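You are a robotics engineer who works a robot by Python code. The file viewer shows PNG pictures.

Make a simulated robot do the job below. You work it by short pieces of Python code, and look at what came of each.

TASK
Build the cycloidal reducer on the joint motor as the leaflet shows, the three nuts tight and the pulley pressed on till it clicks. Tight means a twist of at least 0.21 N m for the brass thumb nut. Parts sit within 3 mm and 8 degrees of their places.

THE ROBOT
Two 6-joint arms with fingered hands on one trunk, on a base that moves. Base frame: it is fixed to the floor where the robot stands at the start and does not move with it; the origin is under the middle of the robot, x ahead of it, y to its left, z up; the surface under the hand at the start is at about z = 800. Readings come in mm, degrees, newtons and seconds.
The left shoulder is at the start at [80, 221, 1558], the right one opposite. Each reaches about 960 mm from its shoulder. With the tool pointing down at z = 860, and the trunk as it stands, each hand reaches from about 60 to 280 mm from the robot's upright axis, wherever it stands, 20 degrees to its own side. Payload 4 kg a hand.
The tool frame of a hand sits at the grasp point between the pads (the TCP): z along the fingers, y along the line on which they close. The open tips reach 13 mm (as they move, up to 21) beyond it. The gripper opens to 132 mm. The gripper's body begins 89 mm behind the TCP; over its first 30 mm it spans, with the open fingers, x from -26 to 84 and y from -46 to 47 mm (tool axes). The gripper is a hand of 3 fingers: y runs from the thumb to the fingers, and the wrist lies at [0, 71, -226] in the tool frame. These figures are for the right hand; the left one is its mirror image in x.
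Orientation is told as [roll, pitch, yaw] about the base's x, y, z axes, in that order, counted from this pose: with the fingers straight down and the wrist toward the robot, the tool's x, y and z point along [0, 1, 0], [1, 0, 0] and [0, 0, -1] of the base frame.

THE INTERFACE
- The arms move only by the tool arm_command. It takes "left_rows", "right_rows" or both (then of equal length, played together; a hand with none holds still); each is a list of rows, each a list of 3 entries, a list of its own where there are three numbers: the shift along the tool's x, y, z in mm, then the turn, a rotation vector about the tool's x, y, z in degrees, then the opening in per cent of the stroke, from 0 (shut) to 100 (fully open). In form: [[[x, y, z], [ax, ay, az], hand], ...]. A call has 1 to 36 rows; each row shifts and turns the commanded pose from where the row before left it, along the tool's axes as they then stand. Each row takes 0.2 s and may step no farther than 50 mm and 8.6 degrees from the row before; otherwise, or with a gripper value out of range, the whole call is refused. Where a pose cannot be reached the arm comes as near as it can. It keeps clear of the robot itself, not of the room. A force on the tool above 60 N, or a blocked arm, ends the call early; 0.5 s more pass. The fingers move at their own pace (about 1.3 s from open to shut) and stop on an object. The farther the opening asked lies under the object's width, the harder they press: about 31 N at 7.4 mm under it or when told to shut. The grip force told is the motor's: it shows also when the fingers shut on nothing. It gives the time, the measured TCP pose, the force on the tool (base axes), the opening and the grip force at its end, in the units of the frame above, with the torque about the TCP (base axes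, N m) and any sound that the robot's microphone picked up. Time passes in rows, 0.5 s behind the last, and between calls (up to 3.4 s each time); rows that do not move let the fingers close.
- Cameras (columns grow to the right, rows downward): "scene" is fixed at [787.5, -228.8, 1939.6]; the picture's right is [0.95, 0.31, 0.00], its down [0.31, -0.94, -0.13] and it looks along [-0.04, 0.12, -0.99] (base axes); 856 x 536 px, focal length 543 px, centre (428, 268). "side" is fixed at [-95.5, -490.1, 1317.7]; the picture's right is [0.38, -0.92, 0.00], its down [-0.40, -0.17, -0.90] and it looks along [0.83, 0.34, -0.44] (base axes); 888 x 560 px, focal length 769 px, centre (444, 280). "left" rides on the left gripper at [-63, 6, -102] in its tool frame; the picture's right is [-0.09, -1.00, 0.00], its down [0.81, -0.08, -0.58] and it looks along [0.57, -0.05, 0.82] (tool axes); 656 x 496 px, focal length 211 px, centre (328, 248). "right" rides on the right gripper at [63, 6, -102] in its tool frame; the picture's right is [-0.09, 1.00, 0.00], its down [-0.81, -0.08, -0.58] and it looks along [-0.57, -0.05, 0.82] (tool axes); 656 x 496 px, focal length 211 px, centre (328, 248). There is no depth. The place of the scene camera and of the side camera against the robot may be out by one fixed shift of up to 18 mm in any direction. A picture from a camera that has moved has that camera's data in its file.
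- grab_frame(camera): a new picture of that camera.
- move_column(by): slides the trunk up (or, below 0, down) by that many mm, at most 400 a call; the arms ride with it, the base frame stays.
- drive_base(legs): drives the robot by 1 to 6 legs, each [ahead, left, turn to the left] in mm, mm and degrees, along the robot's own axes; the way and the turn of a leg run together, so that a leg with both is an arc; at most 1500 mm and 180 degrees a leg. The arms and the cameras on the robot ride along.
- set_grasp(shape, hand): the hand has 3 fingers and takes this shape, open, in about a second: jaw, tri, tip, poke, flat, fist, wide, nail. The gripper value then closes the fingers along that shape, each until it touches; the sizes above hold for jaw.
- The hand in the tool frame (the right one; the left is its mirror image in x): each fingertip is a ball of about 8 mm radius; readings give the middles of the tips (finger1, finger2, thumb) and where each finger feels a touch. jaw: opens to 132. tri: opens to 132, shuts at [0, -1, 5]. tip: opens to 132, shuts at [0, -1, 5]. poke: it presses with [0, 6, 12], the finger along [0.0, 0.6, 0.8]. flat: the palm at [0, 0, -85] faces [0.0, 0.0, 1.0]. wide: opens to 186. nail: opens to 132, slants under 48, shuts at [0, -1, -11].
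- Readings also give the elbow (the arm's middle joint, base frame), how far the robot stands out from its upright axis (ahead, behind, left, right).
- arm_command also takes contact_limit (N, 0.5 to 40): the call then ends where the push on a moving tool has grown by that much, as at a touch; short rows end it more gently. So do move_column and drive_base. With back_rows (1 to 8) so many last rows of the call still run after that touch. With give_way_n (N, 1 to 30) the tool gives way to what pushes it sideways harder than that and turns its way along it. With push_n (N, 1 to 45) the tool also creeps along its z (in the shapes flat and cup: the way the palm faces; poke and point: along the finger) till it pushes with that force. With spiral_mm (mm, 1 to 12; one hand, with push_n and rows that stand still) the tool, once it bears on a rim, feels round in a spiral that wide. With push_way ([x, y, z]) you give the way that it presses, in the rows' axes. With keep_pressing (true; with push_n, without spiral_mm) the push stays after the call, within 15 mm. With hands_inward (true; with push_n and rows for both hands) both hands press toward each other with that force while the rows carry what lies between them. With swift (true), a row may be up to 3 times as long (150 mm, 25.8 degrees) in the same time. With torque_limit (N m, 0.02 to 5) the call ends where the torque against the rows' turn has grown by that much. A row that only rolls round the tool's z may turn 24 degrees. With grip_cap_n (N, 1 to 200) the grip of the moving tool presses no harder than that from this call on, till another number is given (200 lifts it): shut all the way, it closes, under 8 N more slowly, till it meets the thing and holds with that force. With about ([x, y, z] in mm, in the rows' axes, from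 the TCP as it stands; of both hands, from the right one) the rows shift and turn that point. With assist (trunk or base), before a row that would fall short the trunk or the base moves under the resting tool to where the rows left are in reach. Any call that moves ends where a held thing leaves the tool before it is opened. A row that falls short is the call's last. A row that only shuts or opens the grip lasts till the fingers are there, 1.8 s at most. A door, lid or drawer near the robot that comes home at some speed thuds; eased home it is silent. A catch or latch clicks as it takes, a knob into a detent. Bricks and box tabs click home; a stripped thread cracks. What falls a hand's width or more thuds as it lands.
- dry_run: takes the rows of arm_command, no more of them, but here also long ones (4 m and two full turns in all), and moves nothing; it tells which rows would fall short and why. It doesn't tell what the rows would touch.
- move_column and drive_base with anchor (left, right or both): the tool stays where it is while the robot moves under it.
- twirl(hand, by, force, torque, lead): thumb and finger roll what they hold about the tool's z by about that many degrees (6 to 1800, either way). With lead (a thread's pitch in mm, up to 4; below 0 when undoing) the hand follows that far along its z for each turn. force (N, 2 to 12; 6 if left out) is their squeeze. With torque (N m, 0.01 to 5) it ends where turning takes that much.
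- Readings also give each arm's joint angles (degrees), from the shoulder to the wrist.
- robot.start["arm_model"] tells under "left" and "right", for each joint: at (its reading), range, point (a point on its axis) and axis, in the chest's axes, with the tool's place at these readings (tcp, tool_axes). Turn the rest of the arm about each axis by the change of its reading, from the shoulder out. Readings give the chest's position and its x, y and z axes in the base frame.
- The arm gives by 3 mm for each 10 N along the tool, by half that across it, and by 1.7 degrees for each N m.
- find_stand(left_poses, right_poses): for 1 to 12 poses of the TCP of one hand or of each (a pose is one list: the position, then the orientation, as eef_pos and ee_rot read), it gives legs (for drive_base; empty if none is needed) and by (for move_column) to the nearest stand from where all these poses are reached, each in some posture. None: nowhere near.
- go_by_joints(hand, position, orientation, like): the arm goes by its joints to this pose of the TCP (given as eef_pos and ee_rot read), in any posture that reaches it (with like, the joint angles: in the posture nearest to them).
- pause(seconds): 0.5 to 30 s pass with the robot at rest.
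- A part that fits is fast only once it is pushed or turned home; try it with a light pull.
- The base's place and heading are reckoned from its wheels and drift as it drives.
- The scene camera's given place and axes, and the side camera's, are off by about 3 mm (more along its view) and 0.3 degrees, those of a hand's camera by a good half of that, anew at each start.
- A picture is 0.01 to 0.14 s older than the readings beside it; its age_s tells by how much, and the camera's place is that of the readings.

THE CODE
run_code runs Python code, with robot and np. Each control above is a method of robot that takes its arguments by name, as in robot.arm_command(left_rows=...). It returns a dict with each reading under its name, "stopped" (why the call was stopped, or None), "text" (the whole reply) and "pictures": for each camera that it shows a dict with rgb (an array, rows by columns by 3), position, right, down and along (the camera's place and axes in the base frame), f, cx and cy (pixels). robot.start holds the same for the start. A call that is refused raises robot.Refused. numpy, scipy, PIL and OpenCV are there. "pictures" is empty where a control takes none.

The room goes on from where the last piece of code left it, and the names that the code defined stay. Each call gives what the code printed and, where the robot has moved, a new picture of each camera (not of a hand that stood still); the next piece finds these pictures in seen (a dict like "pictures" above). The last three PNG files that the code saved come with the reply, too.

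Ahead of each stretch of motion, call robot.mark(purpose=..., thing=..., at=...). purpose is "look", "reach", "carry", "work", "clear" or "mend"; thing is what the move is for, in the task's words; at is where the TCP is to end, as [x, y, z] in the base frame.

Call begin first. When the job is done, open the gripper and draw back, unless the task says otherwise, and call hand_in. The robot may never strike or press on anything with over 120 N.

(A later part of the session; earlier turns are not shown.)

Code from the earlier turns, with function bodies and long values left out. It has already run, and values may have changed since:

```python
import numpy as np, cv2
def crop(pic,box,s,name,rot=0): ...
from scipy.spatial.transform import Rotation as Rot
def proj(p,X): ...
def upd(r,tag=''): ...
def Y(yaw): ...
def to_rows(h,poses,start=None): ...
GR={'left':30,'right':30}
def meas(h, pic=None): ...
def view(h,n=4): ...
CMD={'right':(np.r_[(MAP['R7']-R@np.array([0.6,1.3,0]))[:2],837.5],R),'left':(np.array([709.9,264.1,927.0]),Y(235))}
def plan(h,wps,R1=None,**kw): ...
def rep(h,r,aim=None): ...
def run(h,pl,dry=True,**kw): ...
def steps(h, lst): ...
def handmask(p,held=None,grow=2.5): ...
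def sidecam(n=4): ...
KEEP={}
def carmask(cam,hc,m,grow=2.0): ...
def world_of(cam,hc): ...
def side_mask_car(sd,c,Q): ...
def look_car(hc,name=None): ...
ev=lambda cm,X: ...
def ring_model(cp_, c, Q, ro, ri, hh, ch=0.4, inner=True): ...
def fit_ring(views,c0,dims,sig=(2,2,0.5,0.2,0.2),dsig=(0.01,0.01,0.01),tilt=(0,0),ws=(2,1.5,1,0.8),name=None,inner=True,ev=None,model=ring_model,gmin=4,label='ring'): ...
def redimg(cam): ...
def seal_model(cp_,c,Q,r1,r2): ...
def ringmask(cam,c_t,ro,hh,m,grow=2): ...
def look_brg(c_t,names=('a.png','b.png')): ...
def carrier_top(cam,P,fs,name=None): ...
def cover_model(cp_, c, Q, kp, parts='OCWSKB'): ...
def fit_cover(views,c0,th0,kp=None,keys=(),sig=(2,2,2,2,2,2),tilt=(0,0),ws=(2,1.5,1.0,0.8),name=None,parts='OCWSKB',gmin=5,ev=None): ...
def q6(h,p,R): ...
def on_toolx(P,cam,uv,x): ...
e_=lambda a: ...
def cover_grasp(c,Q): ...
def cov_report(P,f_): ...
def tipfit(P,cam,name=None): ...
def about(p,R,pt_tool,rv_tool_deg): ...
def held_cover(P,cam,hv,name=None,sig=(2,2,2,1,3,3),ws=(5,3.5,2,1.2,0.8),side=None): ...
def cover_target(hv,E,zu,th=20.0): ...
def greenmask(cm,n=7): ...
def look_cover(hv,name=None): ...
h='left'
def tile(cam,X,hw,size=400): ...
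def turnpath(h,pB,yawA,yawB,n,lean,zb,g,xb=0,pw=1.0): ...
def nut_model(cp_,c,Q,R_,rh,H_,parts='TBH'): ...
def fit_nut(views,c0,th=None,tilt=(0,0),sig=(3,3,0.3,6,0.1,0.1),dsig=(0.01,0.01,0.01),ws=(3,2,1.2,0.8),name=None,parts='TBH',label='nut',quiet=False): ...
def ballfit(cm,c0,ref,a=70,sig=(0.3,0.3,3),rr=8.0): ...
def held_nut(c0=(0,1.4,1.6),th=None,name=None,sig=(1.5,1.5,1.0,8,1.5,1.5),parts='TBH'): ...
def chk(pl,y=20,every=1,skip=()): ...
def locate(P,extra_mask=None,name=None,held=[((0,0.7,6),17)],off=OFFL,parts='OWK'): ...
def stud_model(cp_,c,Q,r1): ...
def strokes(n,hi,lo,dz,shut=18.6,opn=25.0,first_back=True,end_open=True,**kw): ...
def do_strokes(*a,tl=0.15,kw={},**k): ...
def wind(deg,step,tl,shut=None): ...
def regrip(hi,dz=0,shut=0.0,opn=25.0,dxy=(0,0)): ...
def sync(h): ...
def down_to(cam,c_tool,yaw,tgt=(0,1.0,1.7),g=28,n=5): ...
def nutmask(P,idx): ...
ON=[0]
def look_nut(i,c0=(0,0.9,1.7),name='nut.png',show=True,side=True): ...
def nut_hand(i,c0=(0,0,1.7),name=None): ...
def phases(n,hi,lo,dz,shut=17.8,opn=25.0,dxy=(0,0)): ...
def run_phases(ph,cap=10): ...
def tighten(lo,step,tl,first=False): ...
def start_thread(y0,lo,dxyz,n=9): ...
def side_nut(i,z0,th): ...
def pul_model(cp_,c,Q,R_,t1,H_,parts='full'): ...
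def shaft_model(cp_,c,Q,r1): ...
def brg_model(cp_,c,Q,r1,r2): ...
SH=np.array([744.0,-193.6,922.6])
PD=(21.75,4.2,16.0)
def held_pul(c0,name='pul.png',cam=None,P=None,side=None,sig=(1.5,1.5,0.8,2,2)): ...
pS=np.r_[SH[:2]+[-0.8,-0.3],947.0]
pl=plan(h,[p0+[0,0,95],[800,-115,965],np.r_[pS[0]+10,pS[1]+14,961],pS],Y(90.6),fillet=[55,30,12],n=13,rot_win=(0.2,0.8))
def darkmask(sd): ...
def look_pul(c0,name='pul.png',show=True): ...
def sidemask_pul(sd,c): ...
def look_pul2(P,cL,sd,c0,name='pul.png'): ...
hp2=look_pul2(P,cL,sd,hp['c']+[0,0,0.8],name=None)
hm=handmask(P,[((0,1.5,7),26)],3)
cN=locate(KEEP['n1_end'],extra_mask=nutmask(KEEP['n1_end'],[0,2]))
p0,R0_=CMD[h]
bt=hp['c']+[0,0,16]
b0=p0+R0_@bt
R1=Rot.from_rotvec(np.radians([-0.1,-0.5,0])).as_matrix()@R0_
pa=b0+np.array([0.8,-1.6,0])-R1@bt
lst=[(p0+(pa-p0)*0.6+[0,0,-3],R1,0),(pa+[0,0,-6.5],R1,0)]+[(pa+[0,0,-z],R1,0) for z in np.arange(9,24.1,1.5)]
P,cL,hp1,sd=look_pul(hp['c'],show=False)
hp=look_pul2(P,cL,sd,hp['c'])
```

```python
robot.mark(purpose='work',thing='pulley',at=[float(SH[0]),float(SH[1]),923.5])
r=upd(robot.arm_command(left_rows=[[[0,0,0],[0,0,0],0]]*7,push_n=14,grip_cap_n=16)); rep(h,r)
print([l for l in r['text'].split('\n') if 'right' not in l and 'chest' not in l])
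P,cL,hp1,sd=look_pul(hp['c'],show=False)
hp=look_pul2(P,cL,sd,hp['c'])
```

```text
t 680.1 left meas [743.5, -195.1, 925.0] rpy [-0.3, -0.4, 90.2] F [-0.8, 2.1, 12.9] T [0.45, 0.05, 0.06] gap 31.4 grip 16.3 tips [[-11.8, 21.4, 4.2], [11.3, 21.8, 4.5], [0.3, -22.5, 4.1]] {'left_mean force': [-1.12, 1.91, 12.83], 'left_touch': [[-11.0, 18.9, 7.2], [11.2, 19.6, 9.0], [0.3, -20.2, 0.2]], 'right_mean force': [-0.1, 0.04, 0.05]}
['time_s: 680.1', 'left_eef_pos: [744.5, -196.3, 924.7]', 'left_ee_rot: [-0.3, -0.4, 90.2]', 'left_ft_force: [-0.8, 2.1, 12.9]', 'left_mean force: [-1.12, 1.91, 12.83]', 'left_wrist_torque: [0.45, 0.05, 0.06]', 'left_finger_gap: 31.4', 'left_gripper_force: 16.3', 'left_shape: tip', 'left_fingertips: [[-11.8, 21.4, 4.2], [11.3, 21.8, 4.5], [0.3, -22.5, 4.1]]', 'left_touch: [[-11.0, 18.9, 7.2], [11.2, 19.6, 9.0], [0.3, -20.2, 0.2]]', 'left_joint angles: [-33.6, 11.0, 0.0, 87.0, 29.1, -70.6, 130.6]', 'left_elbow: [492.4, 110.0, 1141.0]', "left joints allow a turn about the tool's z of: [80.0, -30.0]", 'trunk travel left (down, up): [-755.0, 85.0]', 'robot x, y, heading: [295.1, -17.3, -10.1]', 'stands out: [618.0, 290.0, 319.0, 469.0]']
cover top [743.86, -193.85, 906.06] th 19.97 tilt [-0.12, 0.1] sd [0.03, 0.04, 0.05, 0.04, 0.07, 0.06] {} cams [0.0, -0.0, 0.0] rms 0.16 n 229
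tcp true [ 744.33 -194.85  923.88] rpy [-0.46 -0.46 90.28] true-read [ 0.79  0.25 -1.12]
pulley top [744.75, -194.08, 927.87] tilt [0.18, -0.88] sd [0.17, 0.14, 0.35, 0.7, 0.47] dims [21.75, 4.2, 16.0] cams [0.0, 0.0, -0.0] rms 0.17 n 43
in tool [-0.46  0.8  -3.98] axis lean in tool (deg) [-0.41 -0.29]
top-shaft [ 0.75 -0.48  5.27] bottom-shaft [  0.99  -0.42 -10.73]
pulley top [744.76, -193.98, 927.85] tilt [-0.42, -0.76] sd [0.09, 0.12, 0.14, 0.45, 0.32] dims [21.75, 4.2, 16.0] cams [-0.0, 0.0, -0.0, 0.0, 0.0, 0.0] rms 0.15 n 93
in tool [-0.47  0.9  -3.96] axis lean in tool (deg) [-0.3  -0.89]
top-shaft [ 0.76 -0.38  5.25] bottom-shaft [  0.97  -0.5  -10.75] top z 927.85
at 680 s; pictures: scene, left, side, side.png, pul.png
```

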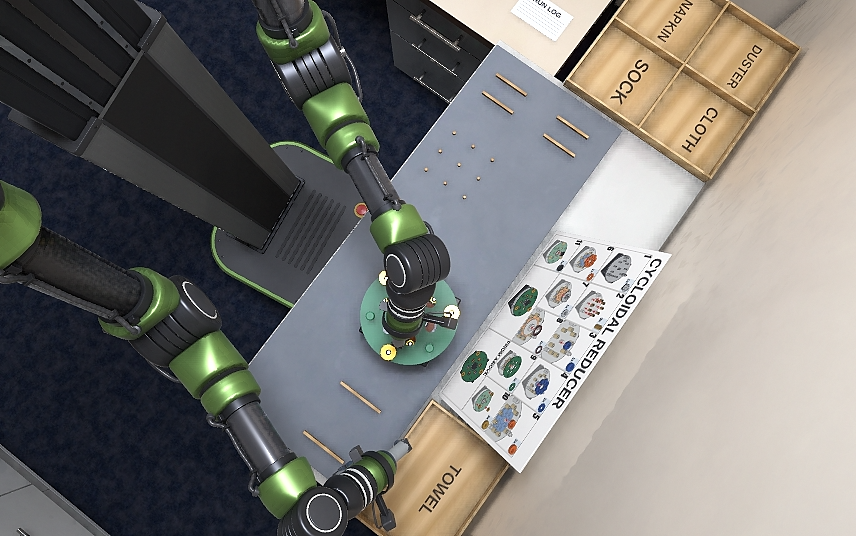

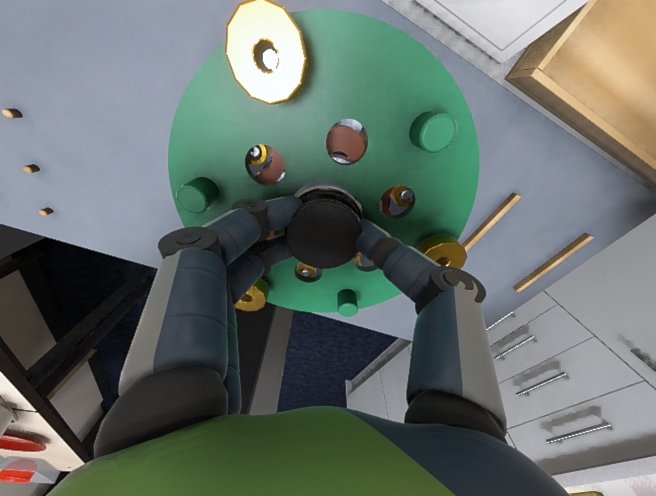

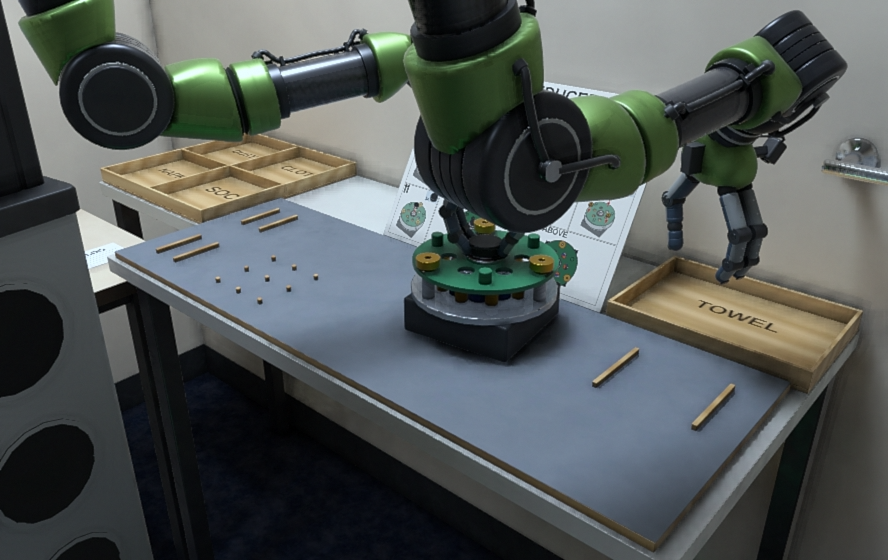

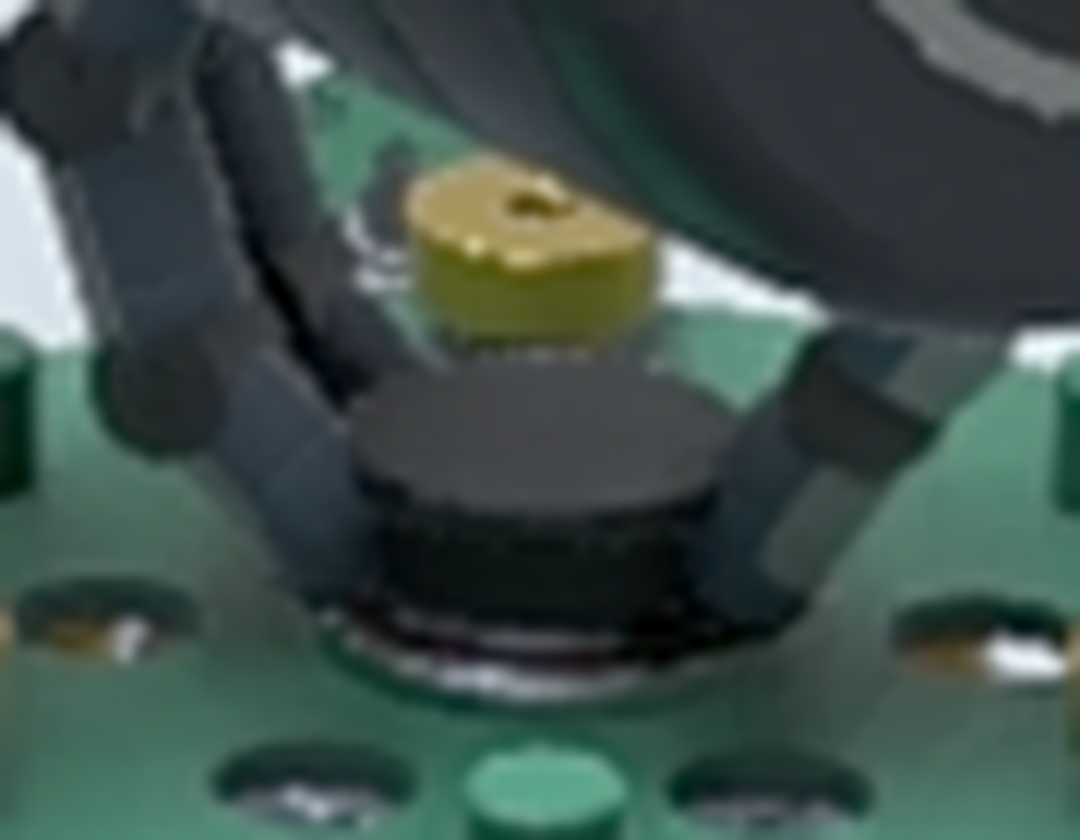

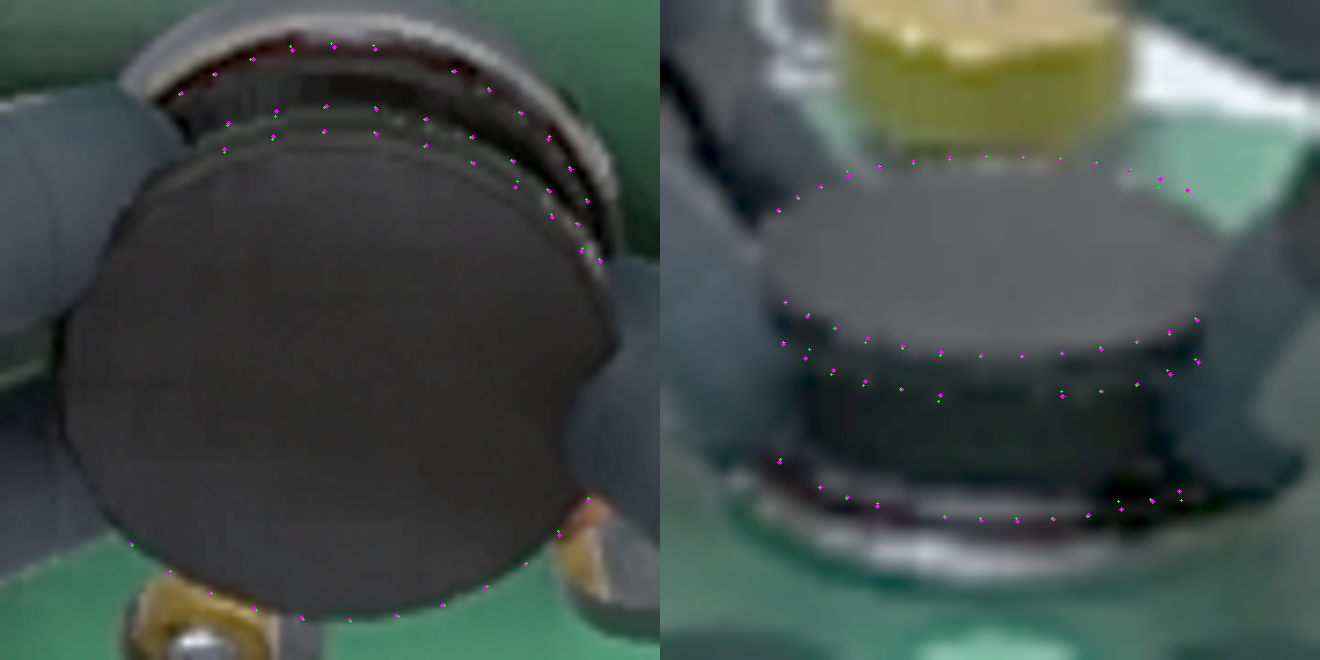

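```python
robot.mark(purpose='work',thing='pulley',at=[float(SH[0]),float(SH[1]),927.0])
r=upd(robot.arm_command(left_rows=[[[0,0,-1.5],[0,0,0],0]]*2+[[[0,0,-0.8],[0,0,0],0]]*7,contact_limit=18)); rep(h,r)
P,cL,hp1,sd=look_pul(hp['c'],show=False)
hp=look_pul2(P,cL,sd,hp['c']+[0,0,0.5])
```

```text
t 682.5 left meas [743.3, -194.9, 926.1] rpy [-0.6, -0.0, 89.8] F [0.5, 0.2, -2.4] T [0.2, -0.01, 0.04] gap 29.4 grip 16.0 tips [[-12.5, 20.9, 4.9], [12.5, 20.9, 4.7], [0.5, -21.3, 3.3]] {'left_touch': [[-10.0, 20.2, 6.9], [9.1, 20.5, 8.7], [0.1, -20.4, 0.3]]}
cover top [744.02, -193.95, 905.74] th 19.82 tilt [-0.23, 0.08] sd [0.03, 0.04, 0.05, 0.04, 0.07, 0.06] {} cams [0.0, -0.0, 0.0] rms 0.17 n 229
tcp true [ 743.92 -194.57  925.32] rpy [-0.72 -0.23 90.02] true-read [ 0.64  0.3  -0.8 ]
pulley top [745.32, -193.74, 930.12] tilt [-0.79, -2.76] sd [0.16, 0.14, 0.35, 0.75, 0.49] dims [21.75, 4.2, 16.0] cams [-0.0, 0.0, -0.0] rms 0.19 n 38
in tool [-1.47  0.86 -4.78] axis lean in tool (deg) [-2.05 -1.03]
top-shaft [ 1.32 -0.14  7.52] bottom-shaft [ 2.09 -0.36 -8.45]
pulley top [744.61, -193.03, 928.38] tilt [-1.65, -0.19] sd [0.1, 0.13, 0.16, 0.48, 0.39] dims [21.75, 4.2, 16.0] cams [-0.0, -0.0, -0.0, 0.0, -0.0, 0.0] rms 0.18 n 92
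in tool [-0.74  1.56 -3.04] axis lean in tool (deg) [ 0.53 -1.88]
top-shaft [0.61 0.57 5.78] bottom-shaft [  0.67   0.11 -10.21] top z 928.38
at 682 s; pictures: scene, side, side.png, pul.png
```

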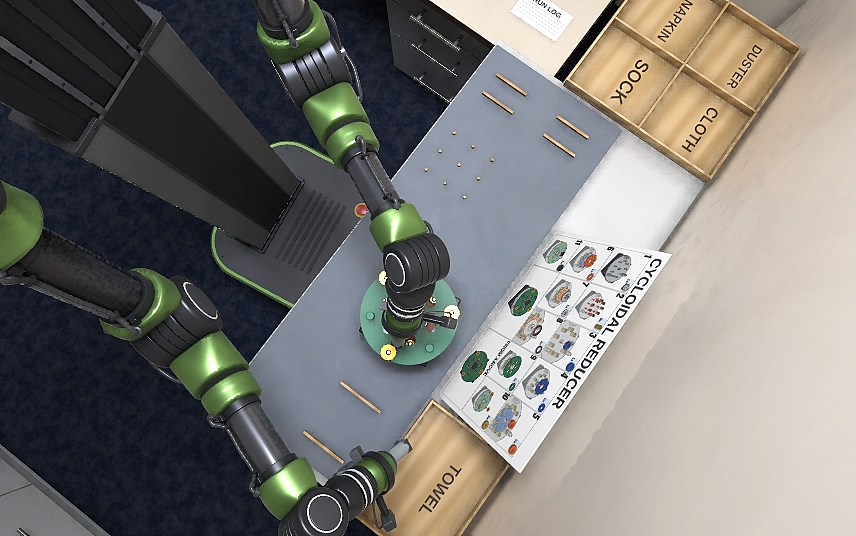

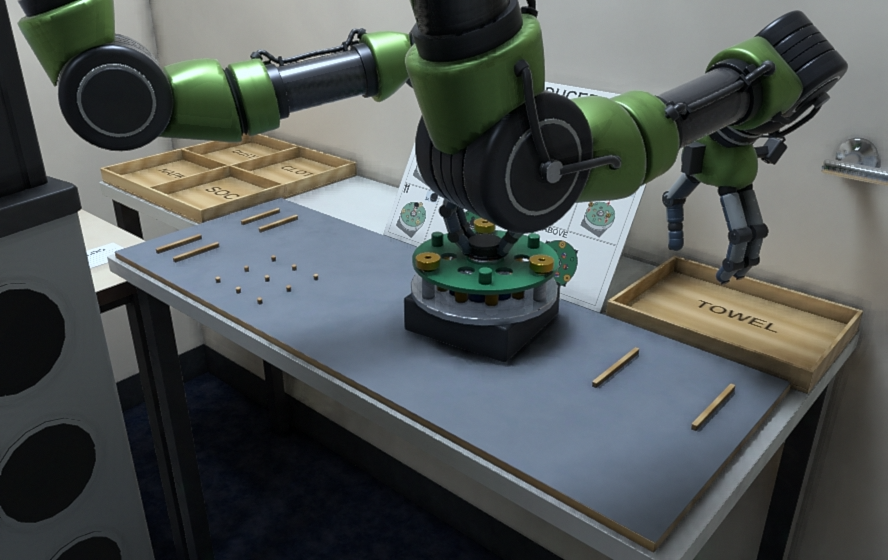

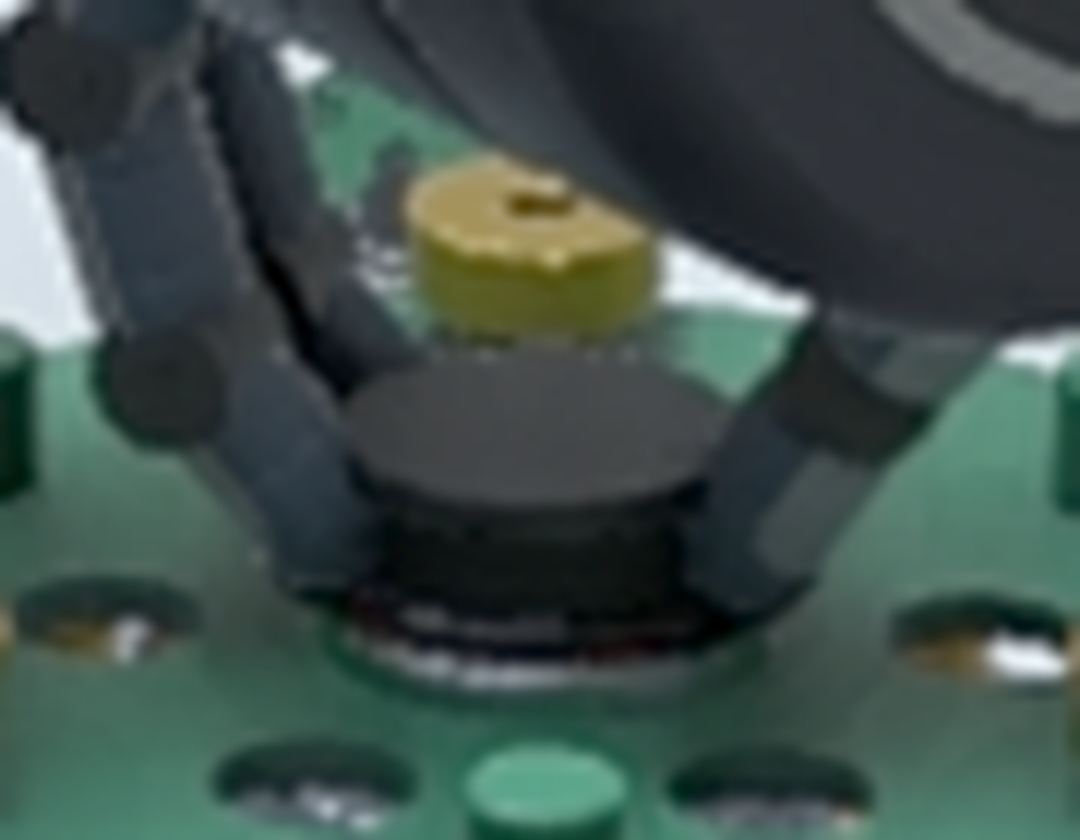

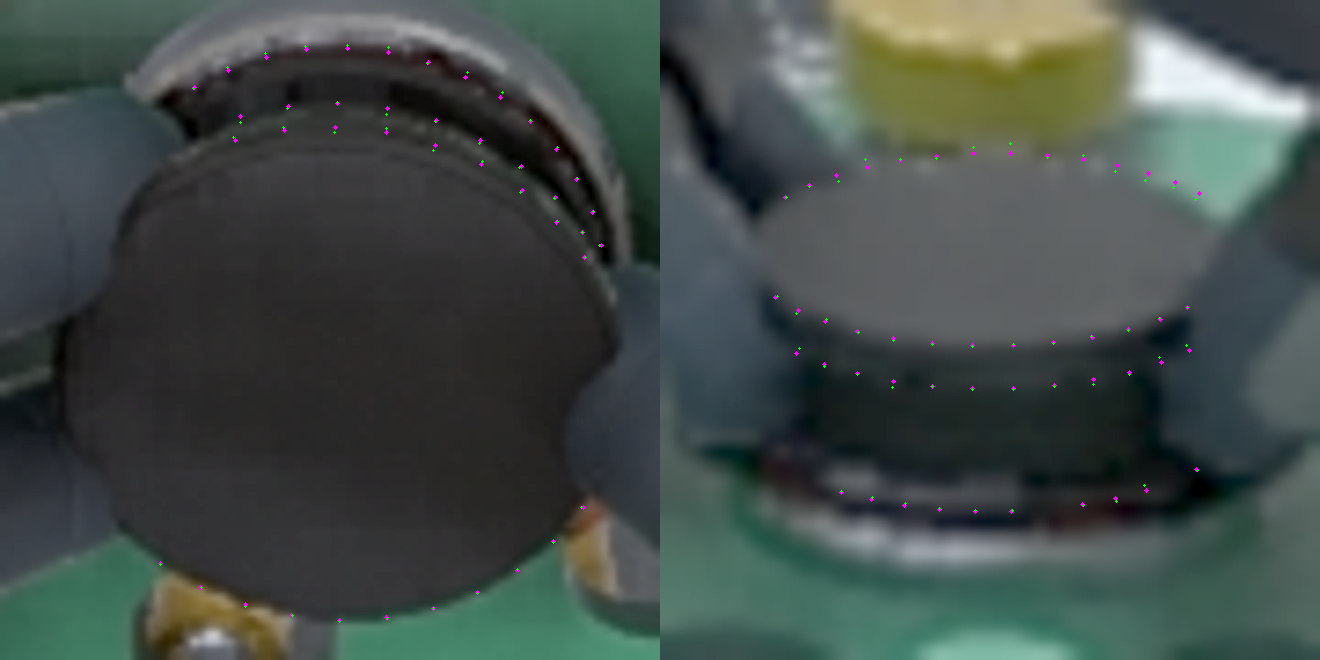

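```python
robot.mark(purpose='clear',thing='pulley',at=[float(SH[0]),float(SH[1]),926.0])
r=upd(robot.arm_command(left_rows=[[[0,0,1.2],[0,0,0],0],[[0,0,0],[0,0,0],40]])); rep(h,r); GR[h]=40.0
P,cL,hp1,sd=look_pul(hp['c']+[0,0,1],show=False)
hp=look_pul2(P,cL,sd,hp['c']+[0,0,1])
crop(dict(rgb=(255*(P['rgb']/255.)**0.55).astype(np.uint8)),(265,165,385,285),9,'hand.png')
```

```text
t 683.7 left meas [742.3, -196.2, 926.5] rpy [-0.5, 0.0, 89.8] F [-0.4, -0.6, -0.4] T [0.0, 0.01, -0.03] gap 53.2 grip 0.1 tips [[-12.2, 34.9, 5.1], [12.7, 33.8, 5.3], [-0.3, -34.3, 3.6]] 
cover top [743.79, -195.13, 905.75] th 19.91 tilt [-0.1, 0.12] sd [0.03, 0.04, 0.05, 0.04, 0.07, 0.06] {} cams [0.0, 0.0, 0.0] rms 0.16 n 231
tcp true [ 743.16 -194.67  925.69] rpy [-0.73 -0.06 89.91] true-read [ 0.85  1.53 -0.81]
pulley top [745.04, -192.94, 928.18] tilt [-1.61, 0.23] sd [0.13, 0.1, 0.27, 0.59, 0.46] dims [21.75, 4.2, 16.0] cams [-0.0, -0.0, -0.0] rms 0.19 n 59
in tool [-1.91  1.74 -2.46] axis lean in tool (deg) [ 0.96 -1.67]
top-shaft [1.04 0.66 5.58] bottom-shaft [  0.98   0.21 -10.42]
pulley top [744.27, -193.33, 927.66] tilt [-0.05, -0.23] sd [0.1, 0.1, 0.14, 0.46, 0.36] dims [21.75, 4.2, 16.0] cams [0.0, 0.0, 0.0, -0.0, -0.0, -0.0] rms 0.19 n 105
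in tool [-1.14  1.34 -1.95] axis lean in tool (deg) [ 0.5  -0.11]
top-shaft [0.27 0.27 5.06] bottom-shaft [  0.34   0.25 -10.94] top z 927.66
at 684 s; pictures: scene, left, side, side.png, pul.png, hand.png
```

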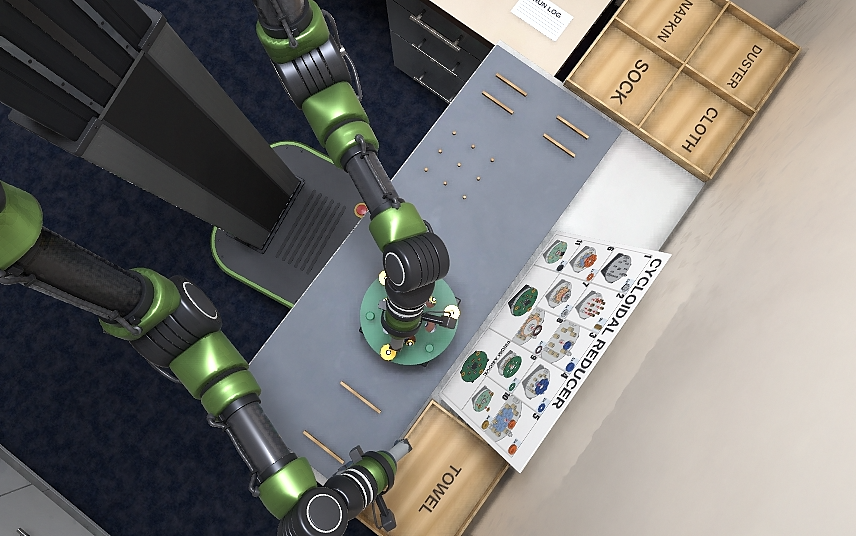

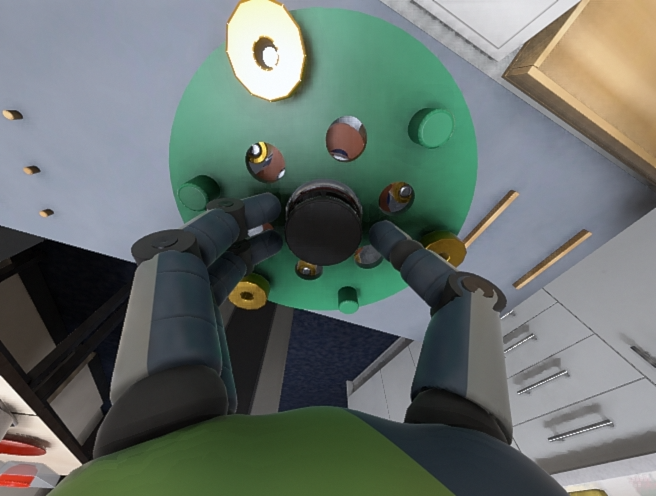

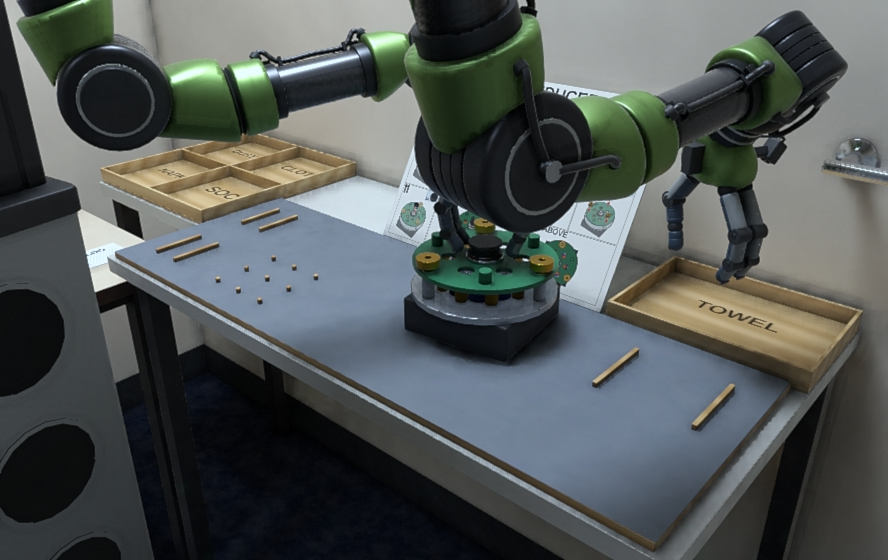

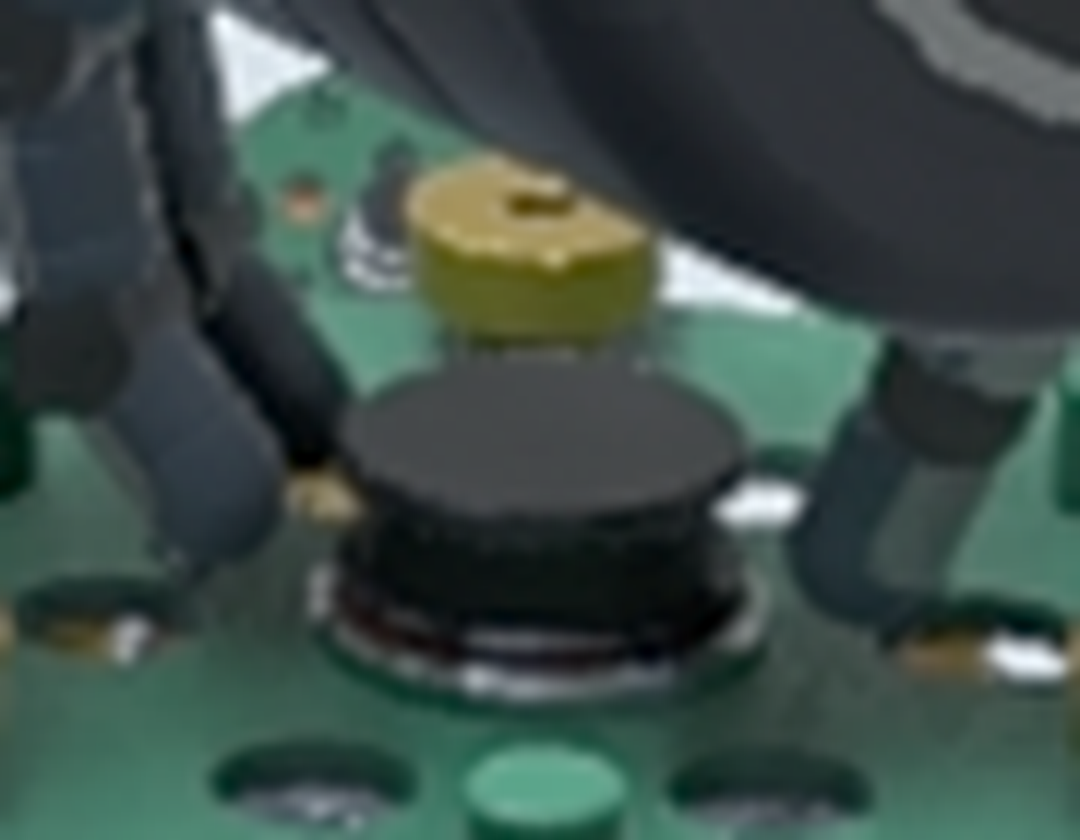

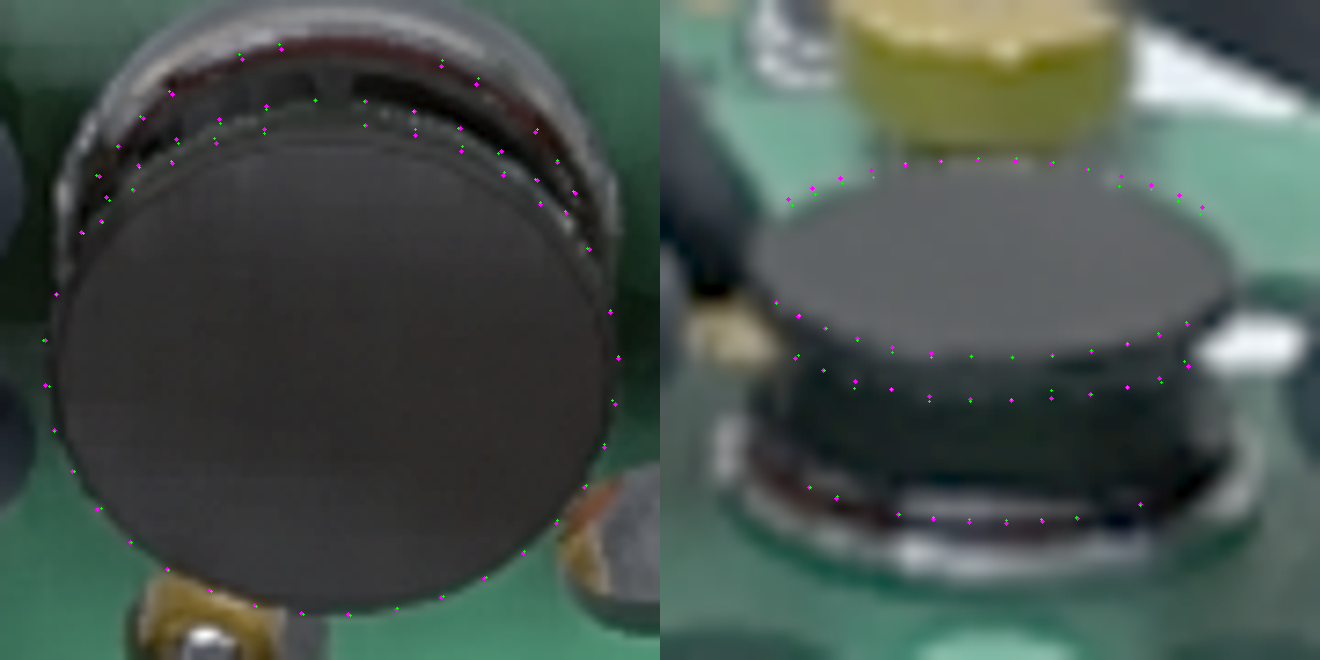

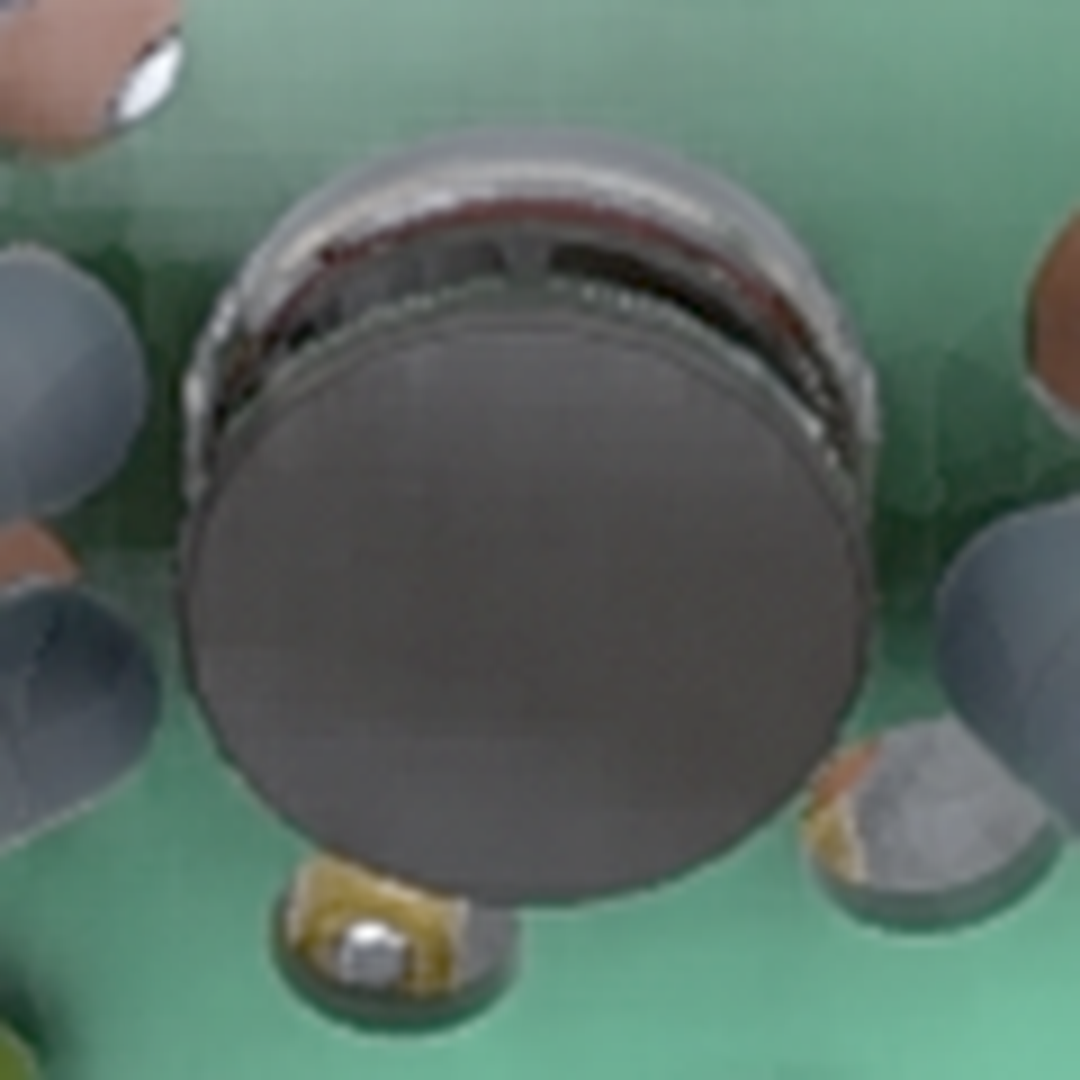

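```python
sync(h); p0,R0_=CMD[h]; R1=Y(90)
pT=p0+np.array([1.0,-3.0,23.5])
robot.mark(purpose='work',thing='pulley',at=[float(SH[0]),float(SH[1]-4),943.0])
r=run(h,steps(h,[(p0+[0.2,0,5],R1,40),(p0+[0.5,-0.5,14],R1,40),(p0+[0.8,-1.5,22],R1,36),(pT,R1,20),(None,None,5)]),grip_cap_n=16)
r=upd(robot.arm_command(left_rows=[[[0,0,0],[0,0,0],5]]*9,push_n=22)); rep(h,r)
sd=sidecam(8); crop(dict(rgb=(255*(sd['rgb']/255.)**0.7).astype(np.uint8)),(440,205,530,275),12,'side.png')
P=view(h); cL=locate(P,extra_mask=nutmask(P,ON),held=[((0,3,22),27)])
sg={k:v for k,v in sd.items() if not k.startswith('_')}; sg['rgb']=(255*(sd['rgb']/255.)**0.7).astype(np.uint8)
f=fit_ring([(cL,handmask(P,None,1),0.05),(sg,sidemask_pul(sd,hp['w']['c']),0.05)],hp['w']['c'],PD,sig=(0.3,0.3,1.5,0.5,0.5),ws=(1.5,1.0,0.8),model=pul_model,name='pul.png',label='pulley under the press')
```

```text
t 686.1 left meas [743.6, -198.8, 950.8] rpy [0.0, 0.1, 90.3] meas-aim [0.3, 0.4, 0.8] F [-0.1, 0.3, 0.6] T [0.01, -0.01, -0.02] gap 6.5 grip 0.1 tips [[-11.7, 10.4, 6.2], [11.7, 11.4, 5.6], [-0.2, -11.6, 4.3]] 
t 688.5 left meas [744.8, -197.9, 944.8] rpy [-0.1, 0.2, 90.4] F [-3.1, 6.2, 22.2] T [0.2, 0.03, 0.0] gap 6.1 grip 0.1 tips [[-12.9, 12.1, 5.0], [11.7, 11.4, 5.6], [-0.2, -11.6, 4.3]] {'left_mean force': [-2.77, 3.8, 17.88], 'left_touch': [[-10.9, 11.0, 14.3], [12.6, 9.2, 14.2], [0.6, -13.8, 14.7]], 'right_mean force': [-0.04, 0.08, -0.06]}
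cover top [744.35, -194.51, 906.24] th 19.94 tilt [-0.08, 0.18] sd [0.03, 0.05, 0.06, 0.04, 0.09, 0.07] {} cams [-0.0, 0.0, 0.0] rms 0.16 n 229
tcp true [ 745.03 -197.01  943.51] rpy [-0.33  0.19 90.51] true-read [ 0.19  0.91 -1.29]
pulley under the press top [744.12, -193.38, 926.94] tilt [-0.16, -0.23] sd [0.11, 0.13, 0.19, 0.43, 0.35] dims [21.75, 4.2, 16.0] cams [0.0, 0.0, -0.0, 0.0, -0.0, 0.0] rms 0.30 n 82
at 689 s; pictures: scene, left, side, side.png, pul.png
```

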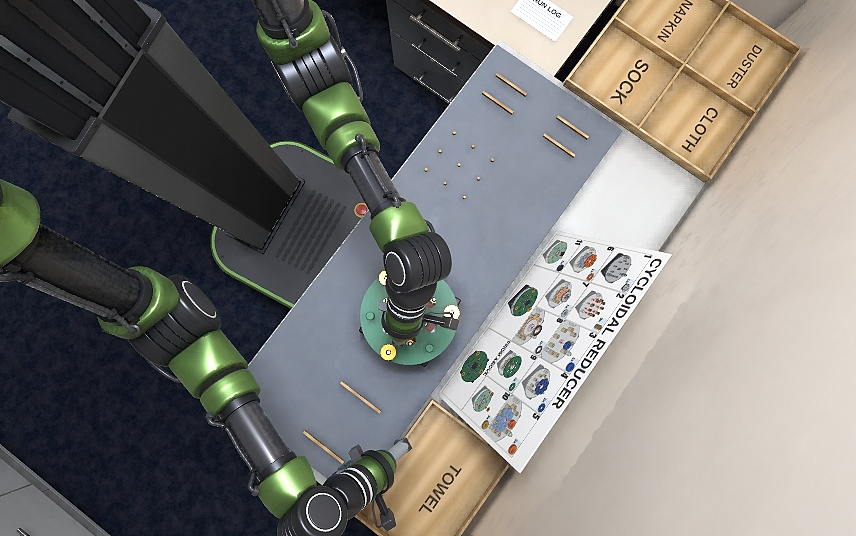

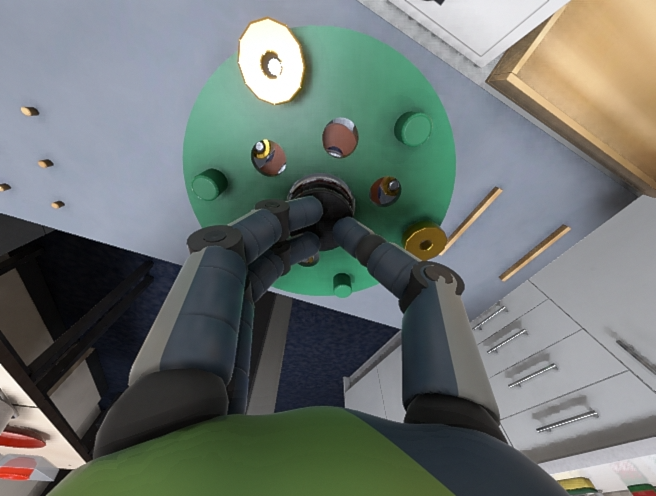

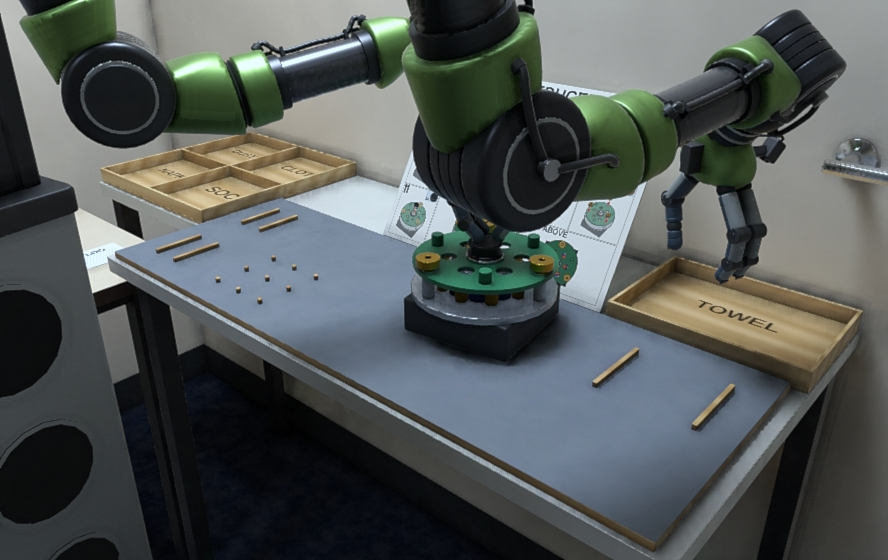

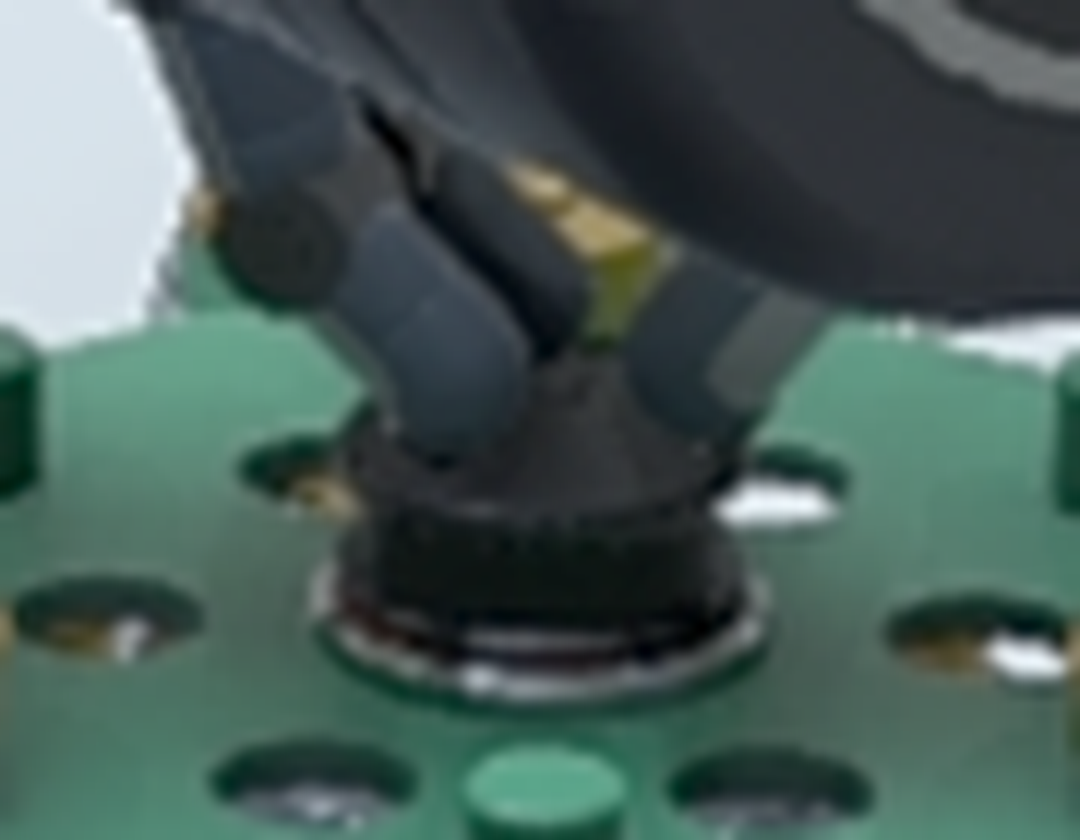

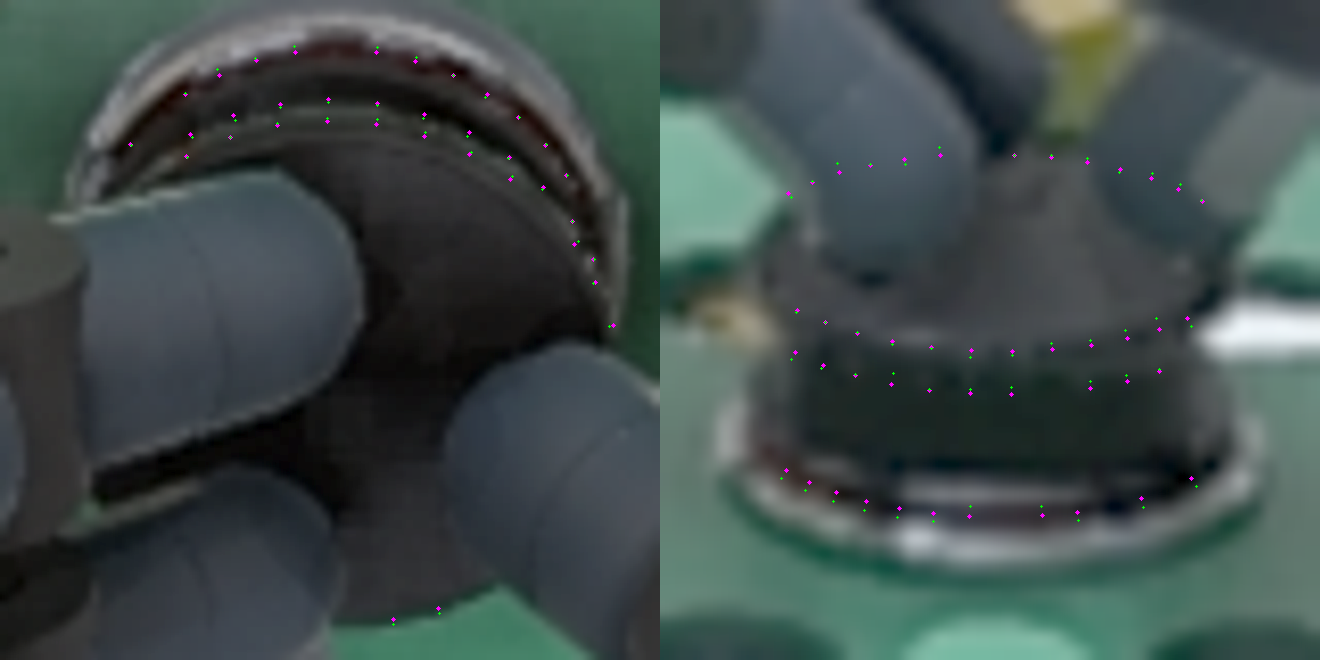

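```python
import inspect
h='left'
print(meas(h))
sync(h)
p0=CMD[h][0]
pl=plan(h,[np.array([p0[0],p0[1],1000.]),np.array([750.,0.,1010.])],Y(90),g=60,g_win=(0.3,1.0),fillet=30)
chk(pl)
print(robot.dry_run(left_rows=to_rows(h,*pl))['text'])
```

```text
(array([ 744.837, -197.913,  944.801]), array([[-1.   , -0.007,  0.001],
       [-0.007,  1.   , -0.004],
       [-0.001, -0.004, -1.   ]]))
[745.0, -198.0, 953.0] [-33.0, 12.0, 90.0, 29.0, -74.0, 132.0] step 8 0.0 mg 40 g 5 15 shaft
[745.0, -198.0, 975.0] [-33.0, 12.0, 93.0, 29.0, -77.0, 134.0] step 22 0.0 mg 38 g 5 36 shaft
[745.0, -179.0, 1000.0] [-31.0, 11.0, 98.0, 29.0, -82.0, 135.0] step 30 0.1 mg 33 g 8 61 shaft
[746.0, -141.0, 1003.0] [-27.0, 8.0, 103.0, 31.0, -85.0, 132.0] step 38 0.1 mg 30 g 16 66 knob
[747.0, -101.0, 1005.0] [-23.0, 5.0, 108.0, 33.0, -88.0, 129.0] step 40 0.1 mg 27 g 25 69 knob
[748.0, -63.0, 1007.0] [-18.0, 2.0, 111.0, 35.0, -92.0, 126.0] step 38 0.1 mg 23 g 34 77 knob
[749.0, -31.0, 1008.0] [-13.0, 1.0, 113.0, 36.0, -95.0, 123.0] step 32 0.1 mg 20 g 43 94 knob
[750.0, -8.0, 1010.0] [-10.0, -1.0, 115.0, 38.0, -97.0, 121.0] step 22 0.0 mg 18 g 51 99 
[750.0, 0.0, 1010.0] [-9.0, -1.0, 115.0, 38.0, -98.0, 120.0] step 8 0.0 mg 17 g 60 99 
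every row is in reach
left fingertips at the last pose, as now bent (base frame): [[763.0, 10.0, 995.0], [739.0, 10.0, 995.0], [751.0, -13.0, 996.0]]
at 689 s; pictures: scene, side
```

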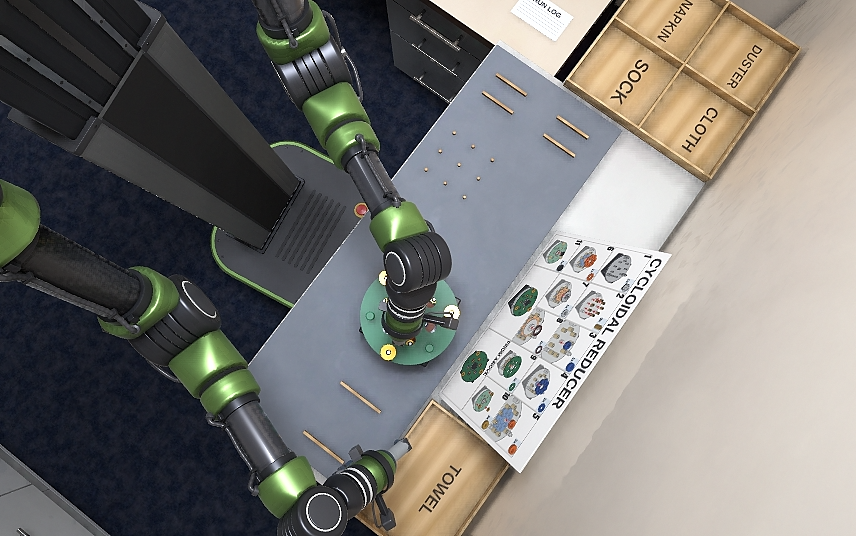

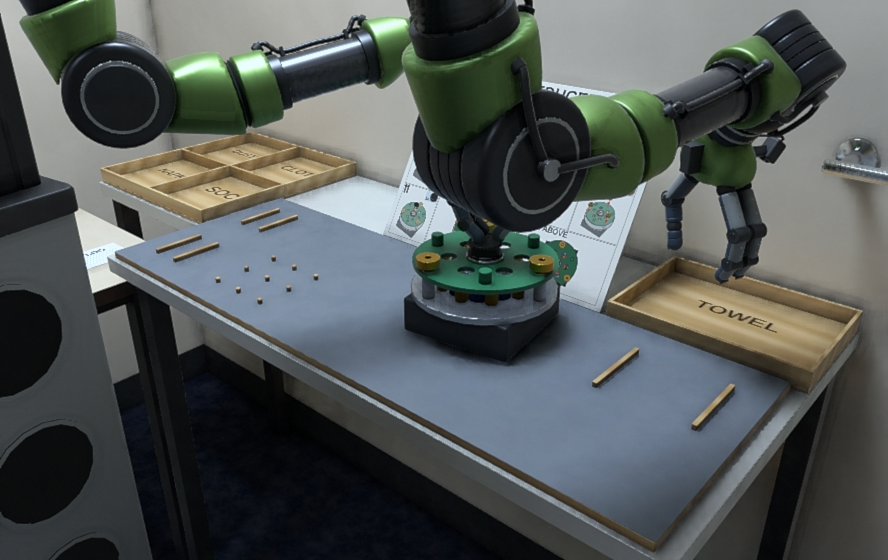

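```python
pl=plan(h,[np.array([p0[0],p0[1],1010.]),np.array([750.,-20.,1015.])],Y(90),g=60,g_win=(0.3,0.9),fillet=25)
robot.mark(purpose='clear',thing='pulley',at=[750,-20,1015])
r=run(h,pl)
print(r['text'][:1500])
```

```text
t 691.1 left meas [750.8, -19.1, 1005.6] rpy [0.1, -0.0, 89.9] meas-aim [0.8, 0.9, -9.4] F [0.6, -1.0, 0.3] T [0.0, 0.02, 0.01] gap 79.5 grip 0.1 tips [[-12.6, 47.0, 5.6], [12.1, 46.6, 6.3], [-0.1, -49.1, 4.2]] 
time_s: 691.1
left_eef_pos: [750.9, -19.9, 1004.7]
left_ee_rot: [0.1, 0.0, 89.9]
left_ft_force: [0.6, -1.0, 0.3]
left_wrist_torque: [0.0, 0.02, 0.01]
left_finger_gap: 79.5
left_gripper_force: 0.1
left_shape: tip
left_fingertips: [[-12.6, 47.0, 5.6], [12.1, 46.6, 6.3], [-0.1, -49.1, 4.2]]
left_joint angles: [-11.7, -0.7, 0.0, 114.7, 37.0, -95.6, 121.4]
left_elbow: [444.4, 173.5, 1127.4]
right_eef_pos: [770.5, -450.0, 944.8]
right_ee_rot: [0.3, 0.1, -131.7]
right_ft_force: [-0.5, 0.6, 0.2]
right_wrist_torque: [0.0, 0.01, -0.01]
right_finger_gap: 73.2
right_gripper_force: 0.1
right_shape: jaw
right_fingertips: [[12.3, 42.9, 5.0], [-11.7, 44.5, 5.1], [-0.6, -45.5, 3.7]]
right_joint angles: [23.4, 12.1, 0.0, 89.0, 39.6, -92.9, 103.2]
right_elbow: [433.4, -313.4, 1145.6]
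left joints allow a turn about the tool's z of: [30.0, -50.0]
trunk travel left (down, up): [-755.0, 85.0]
robot x, y, heading: [295.1, -17.3, -10.1]
stands out: [618.0, 290.0, 305.0, 469.0]
chest position: [300.3, -18.3, 1503.4]
chest axes: [[0.9849, -0.1731, -0.0021], [0.1731, 0.9849, 0.0006], [0.002, -0.001, 1.0]]
at 691 s; pictures: scene, left, side
```

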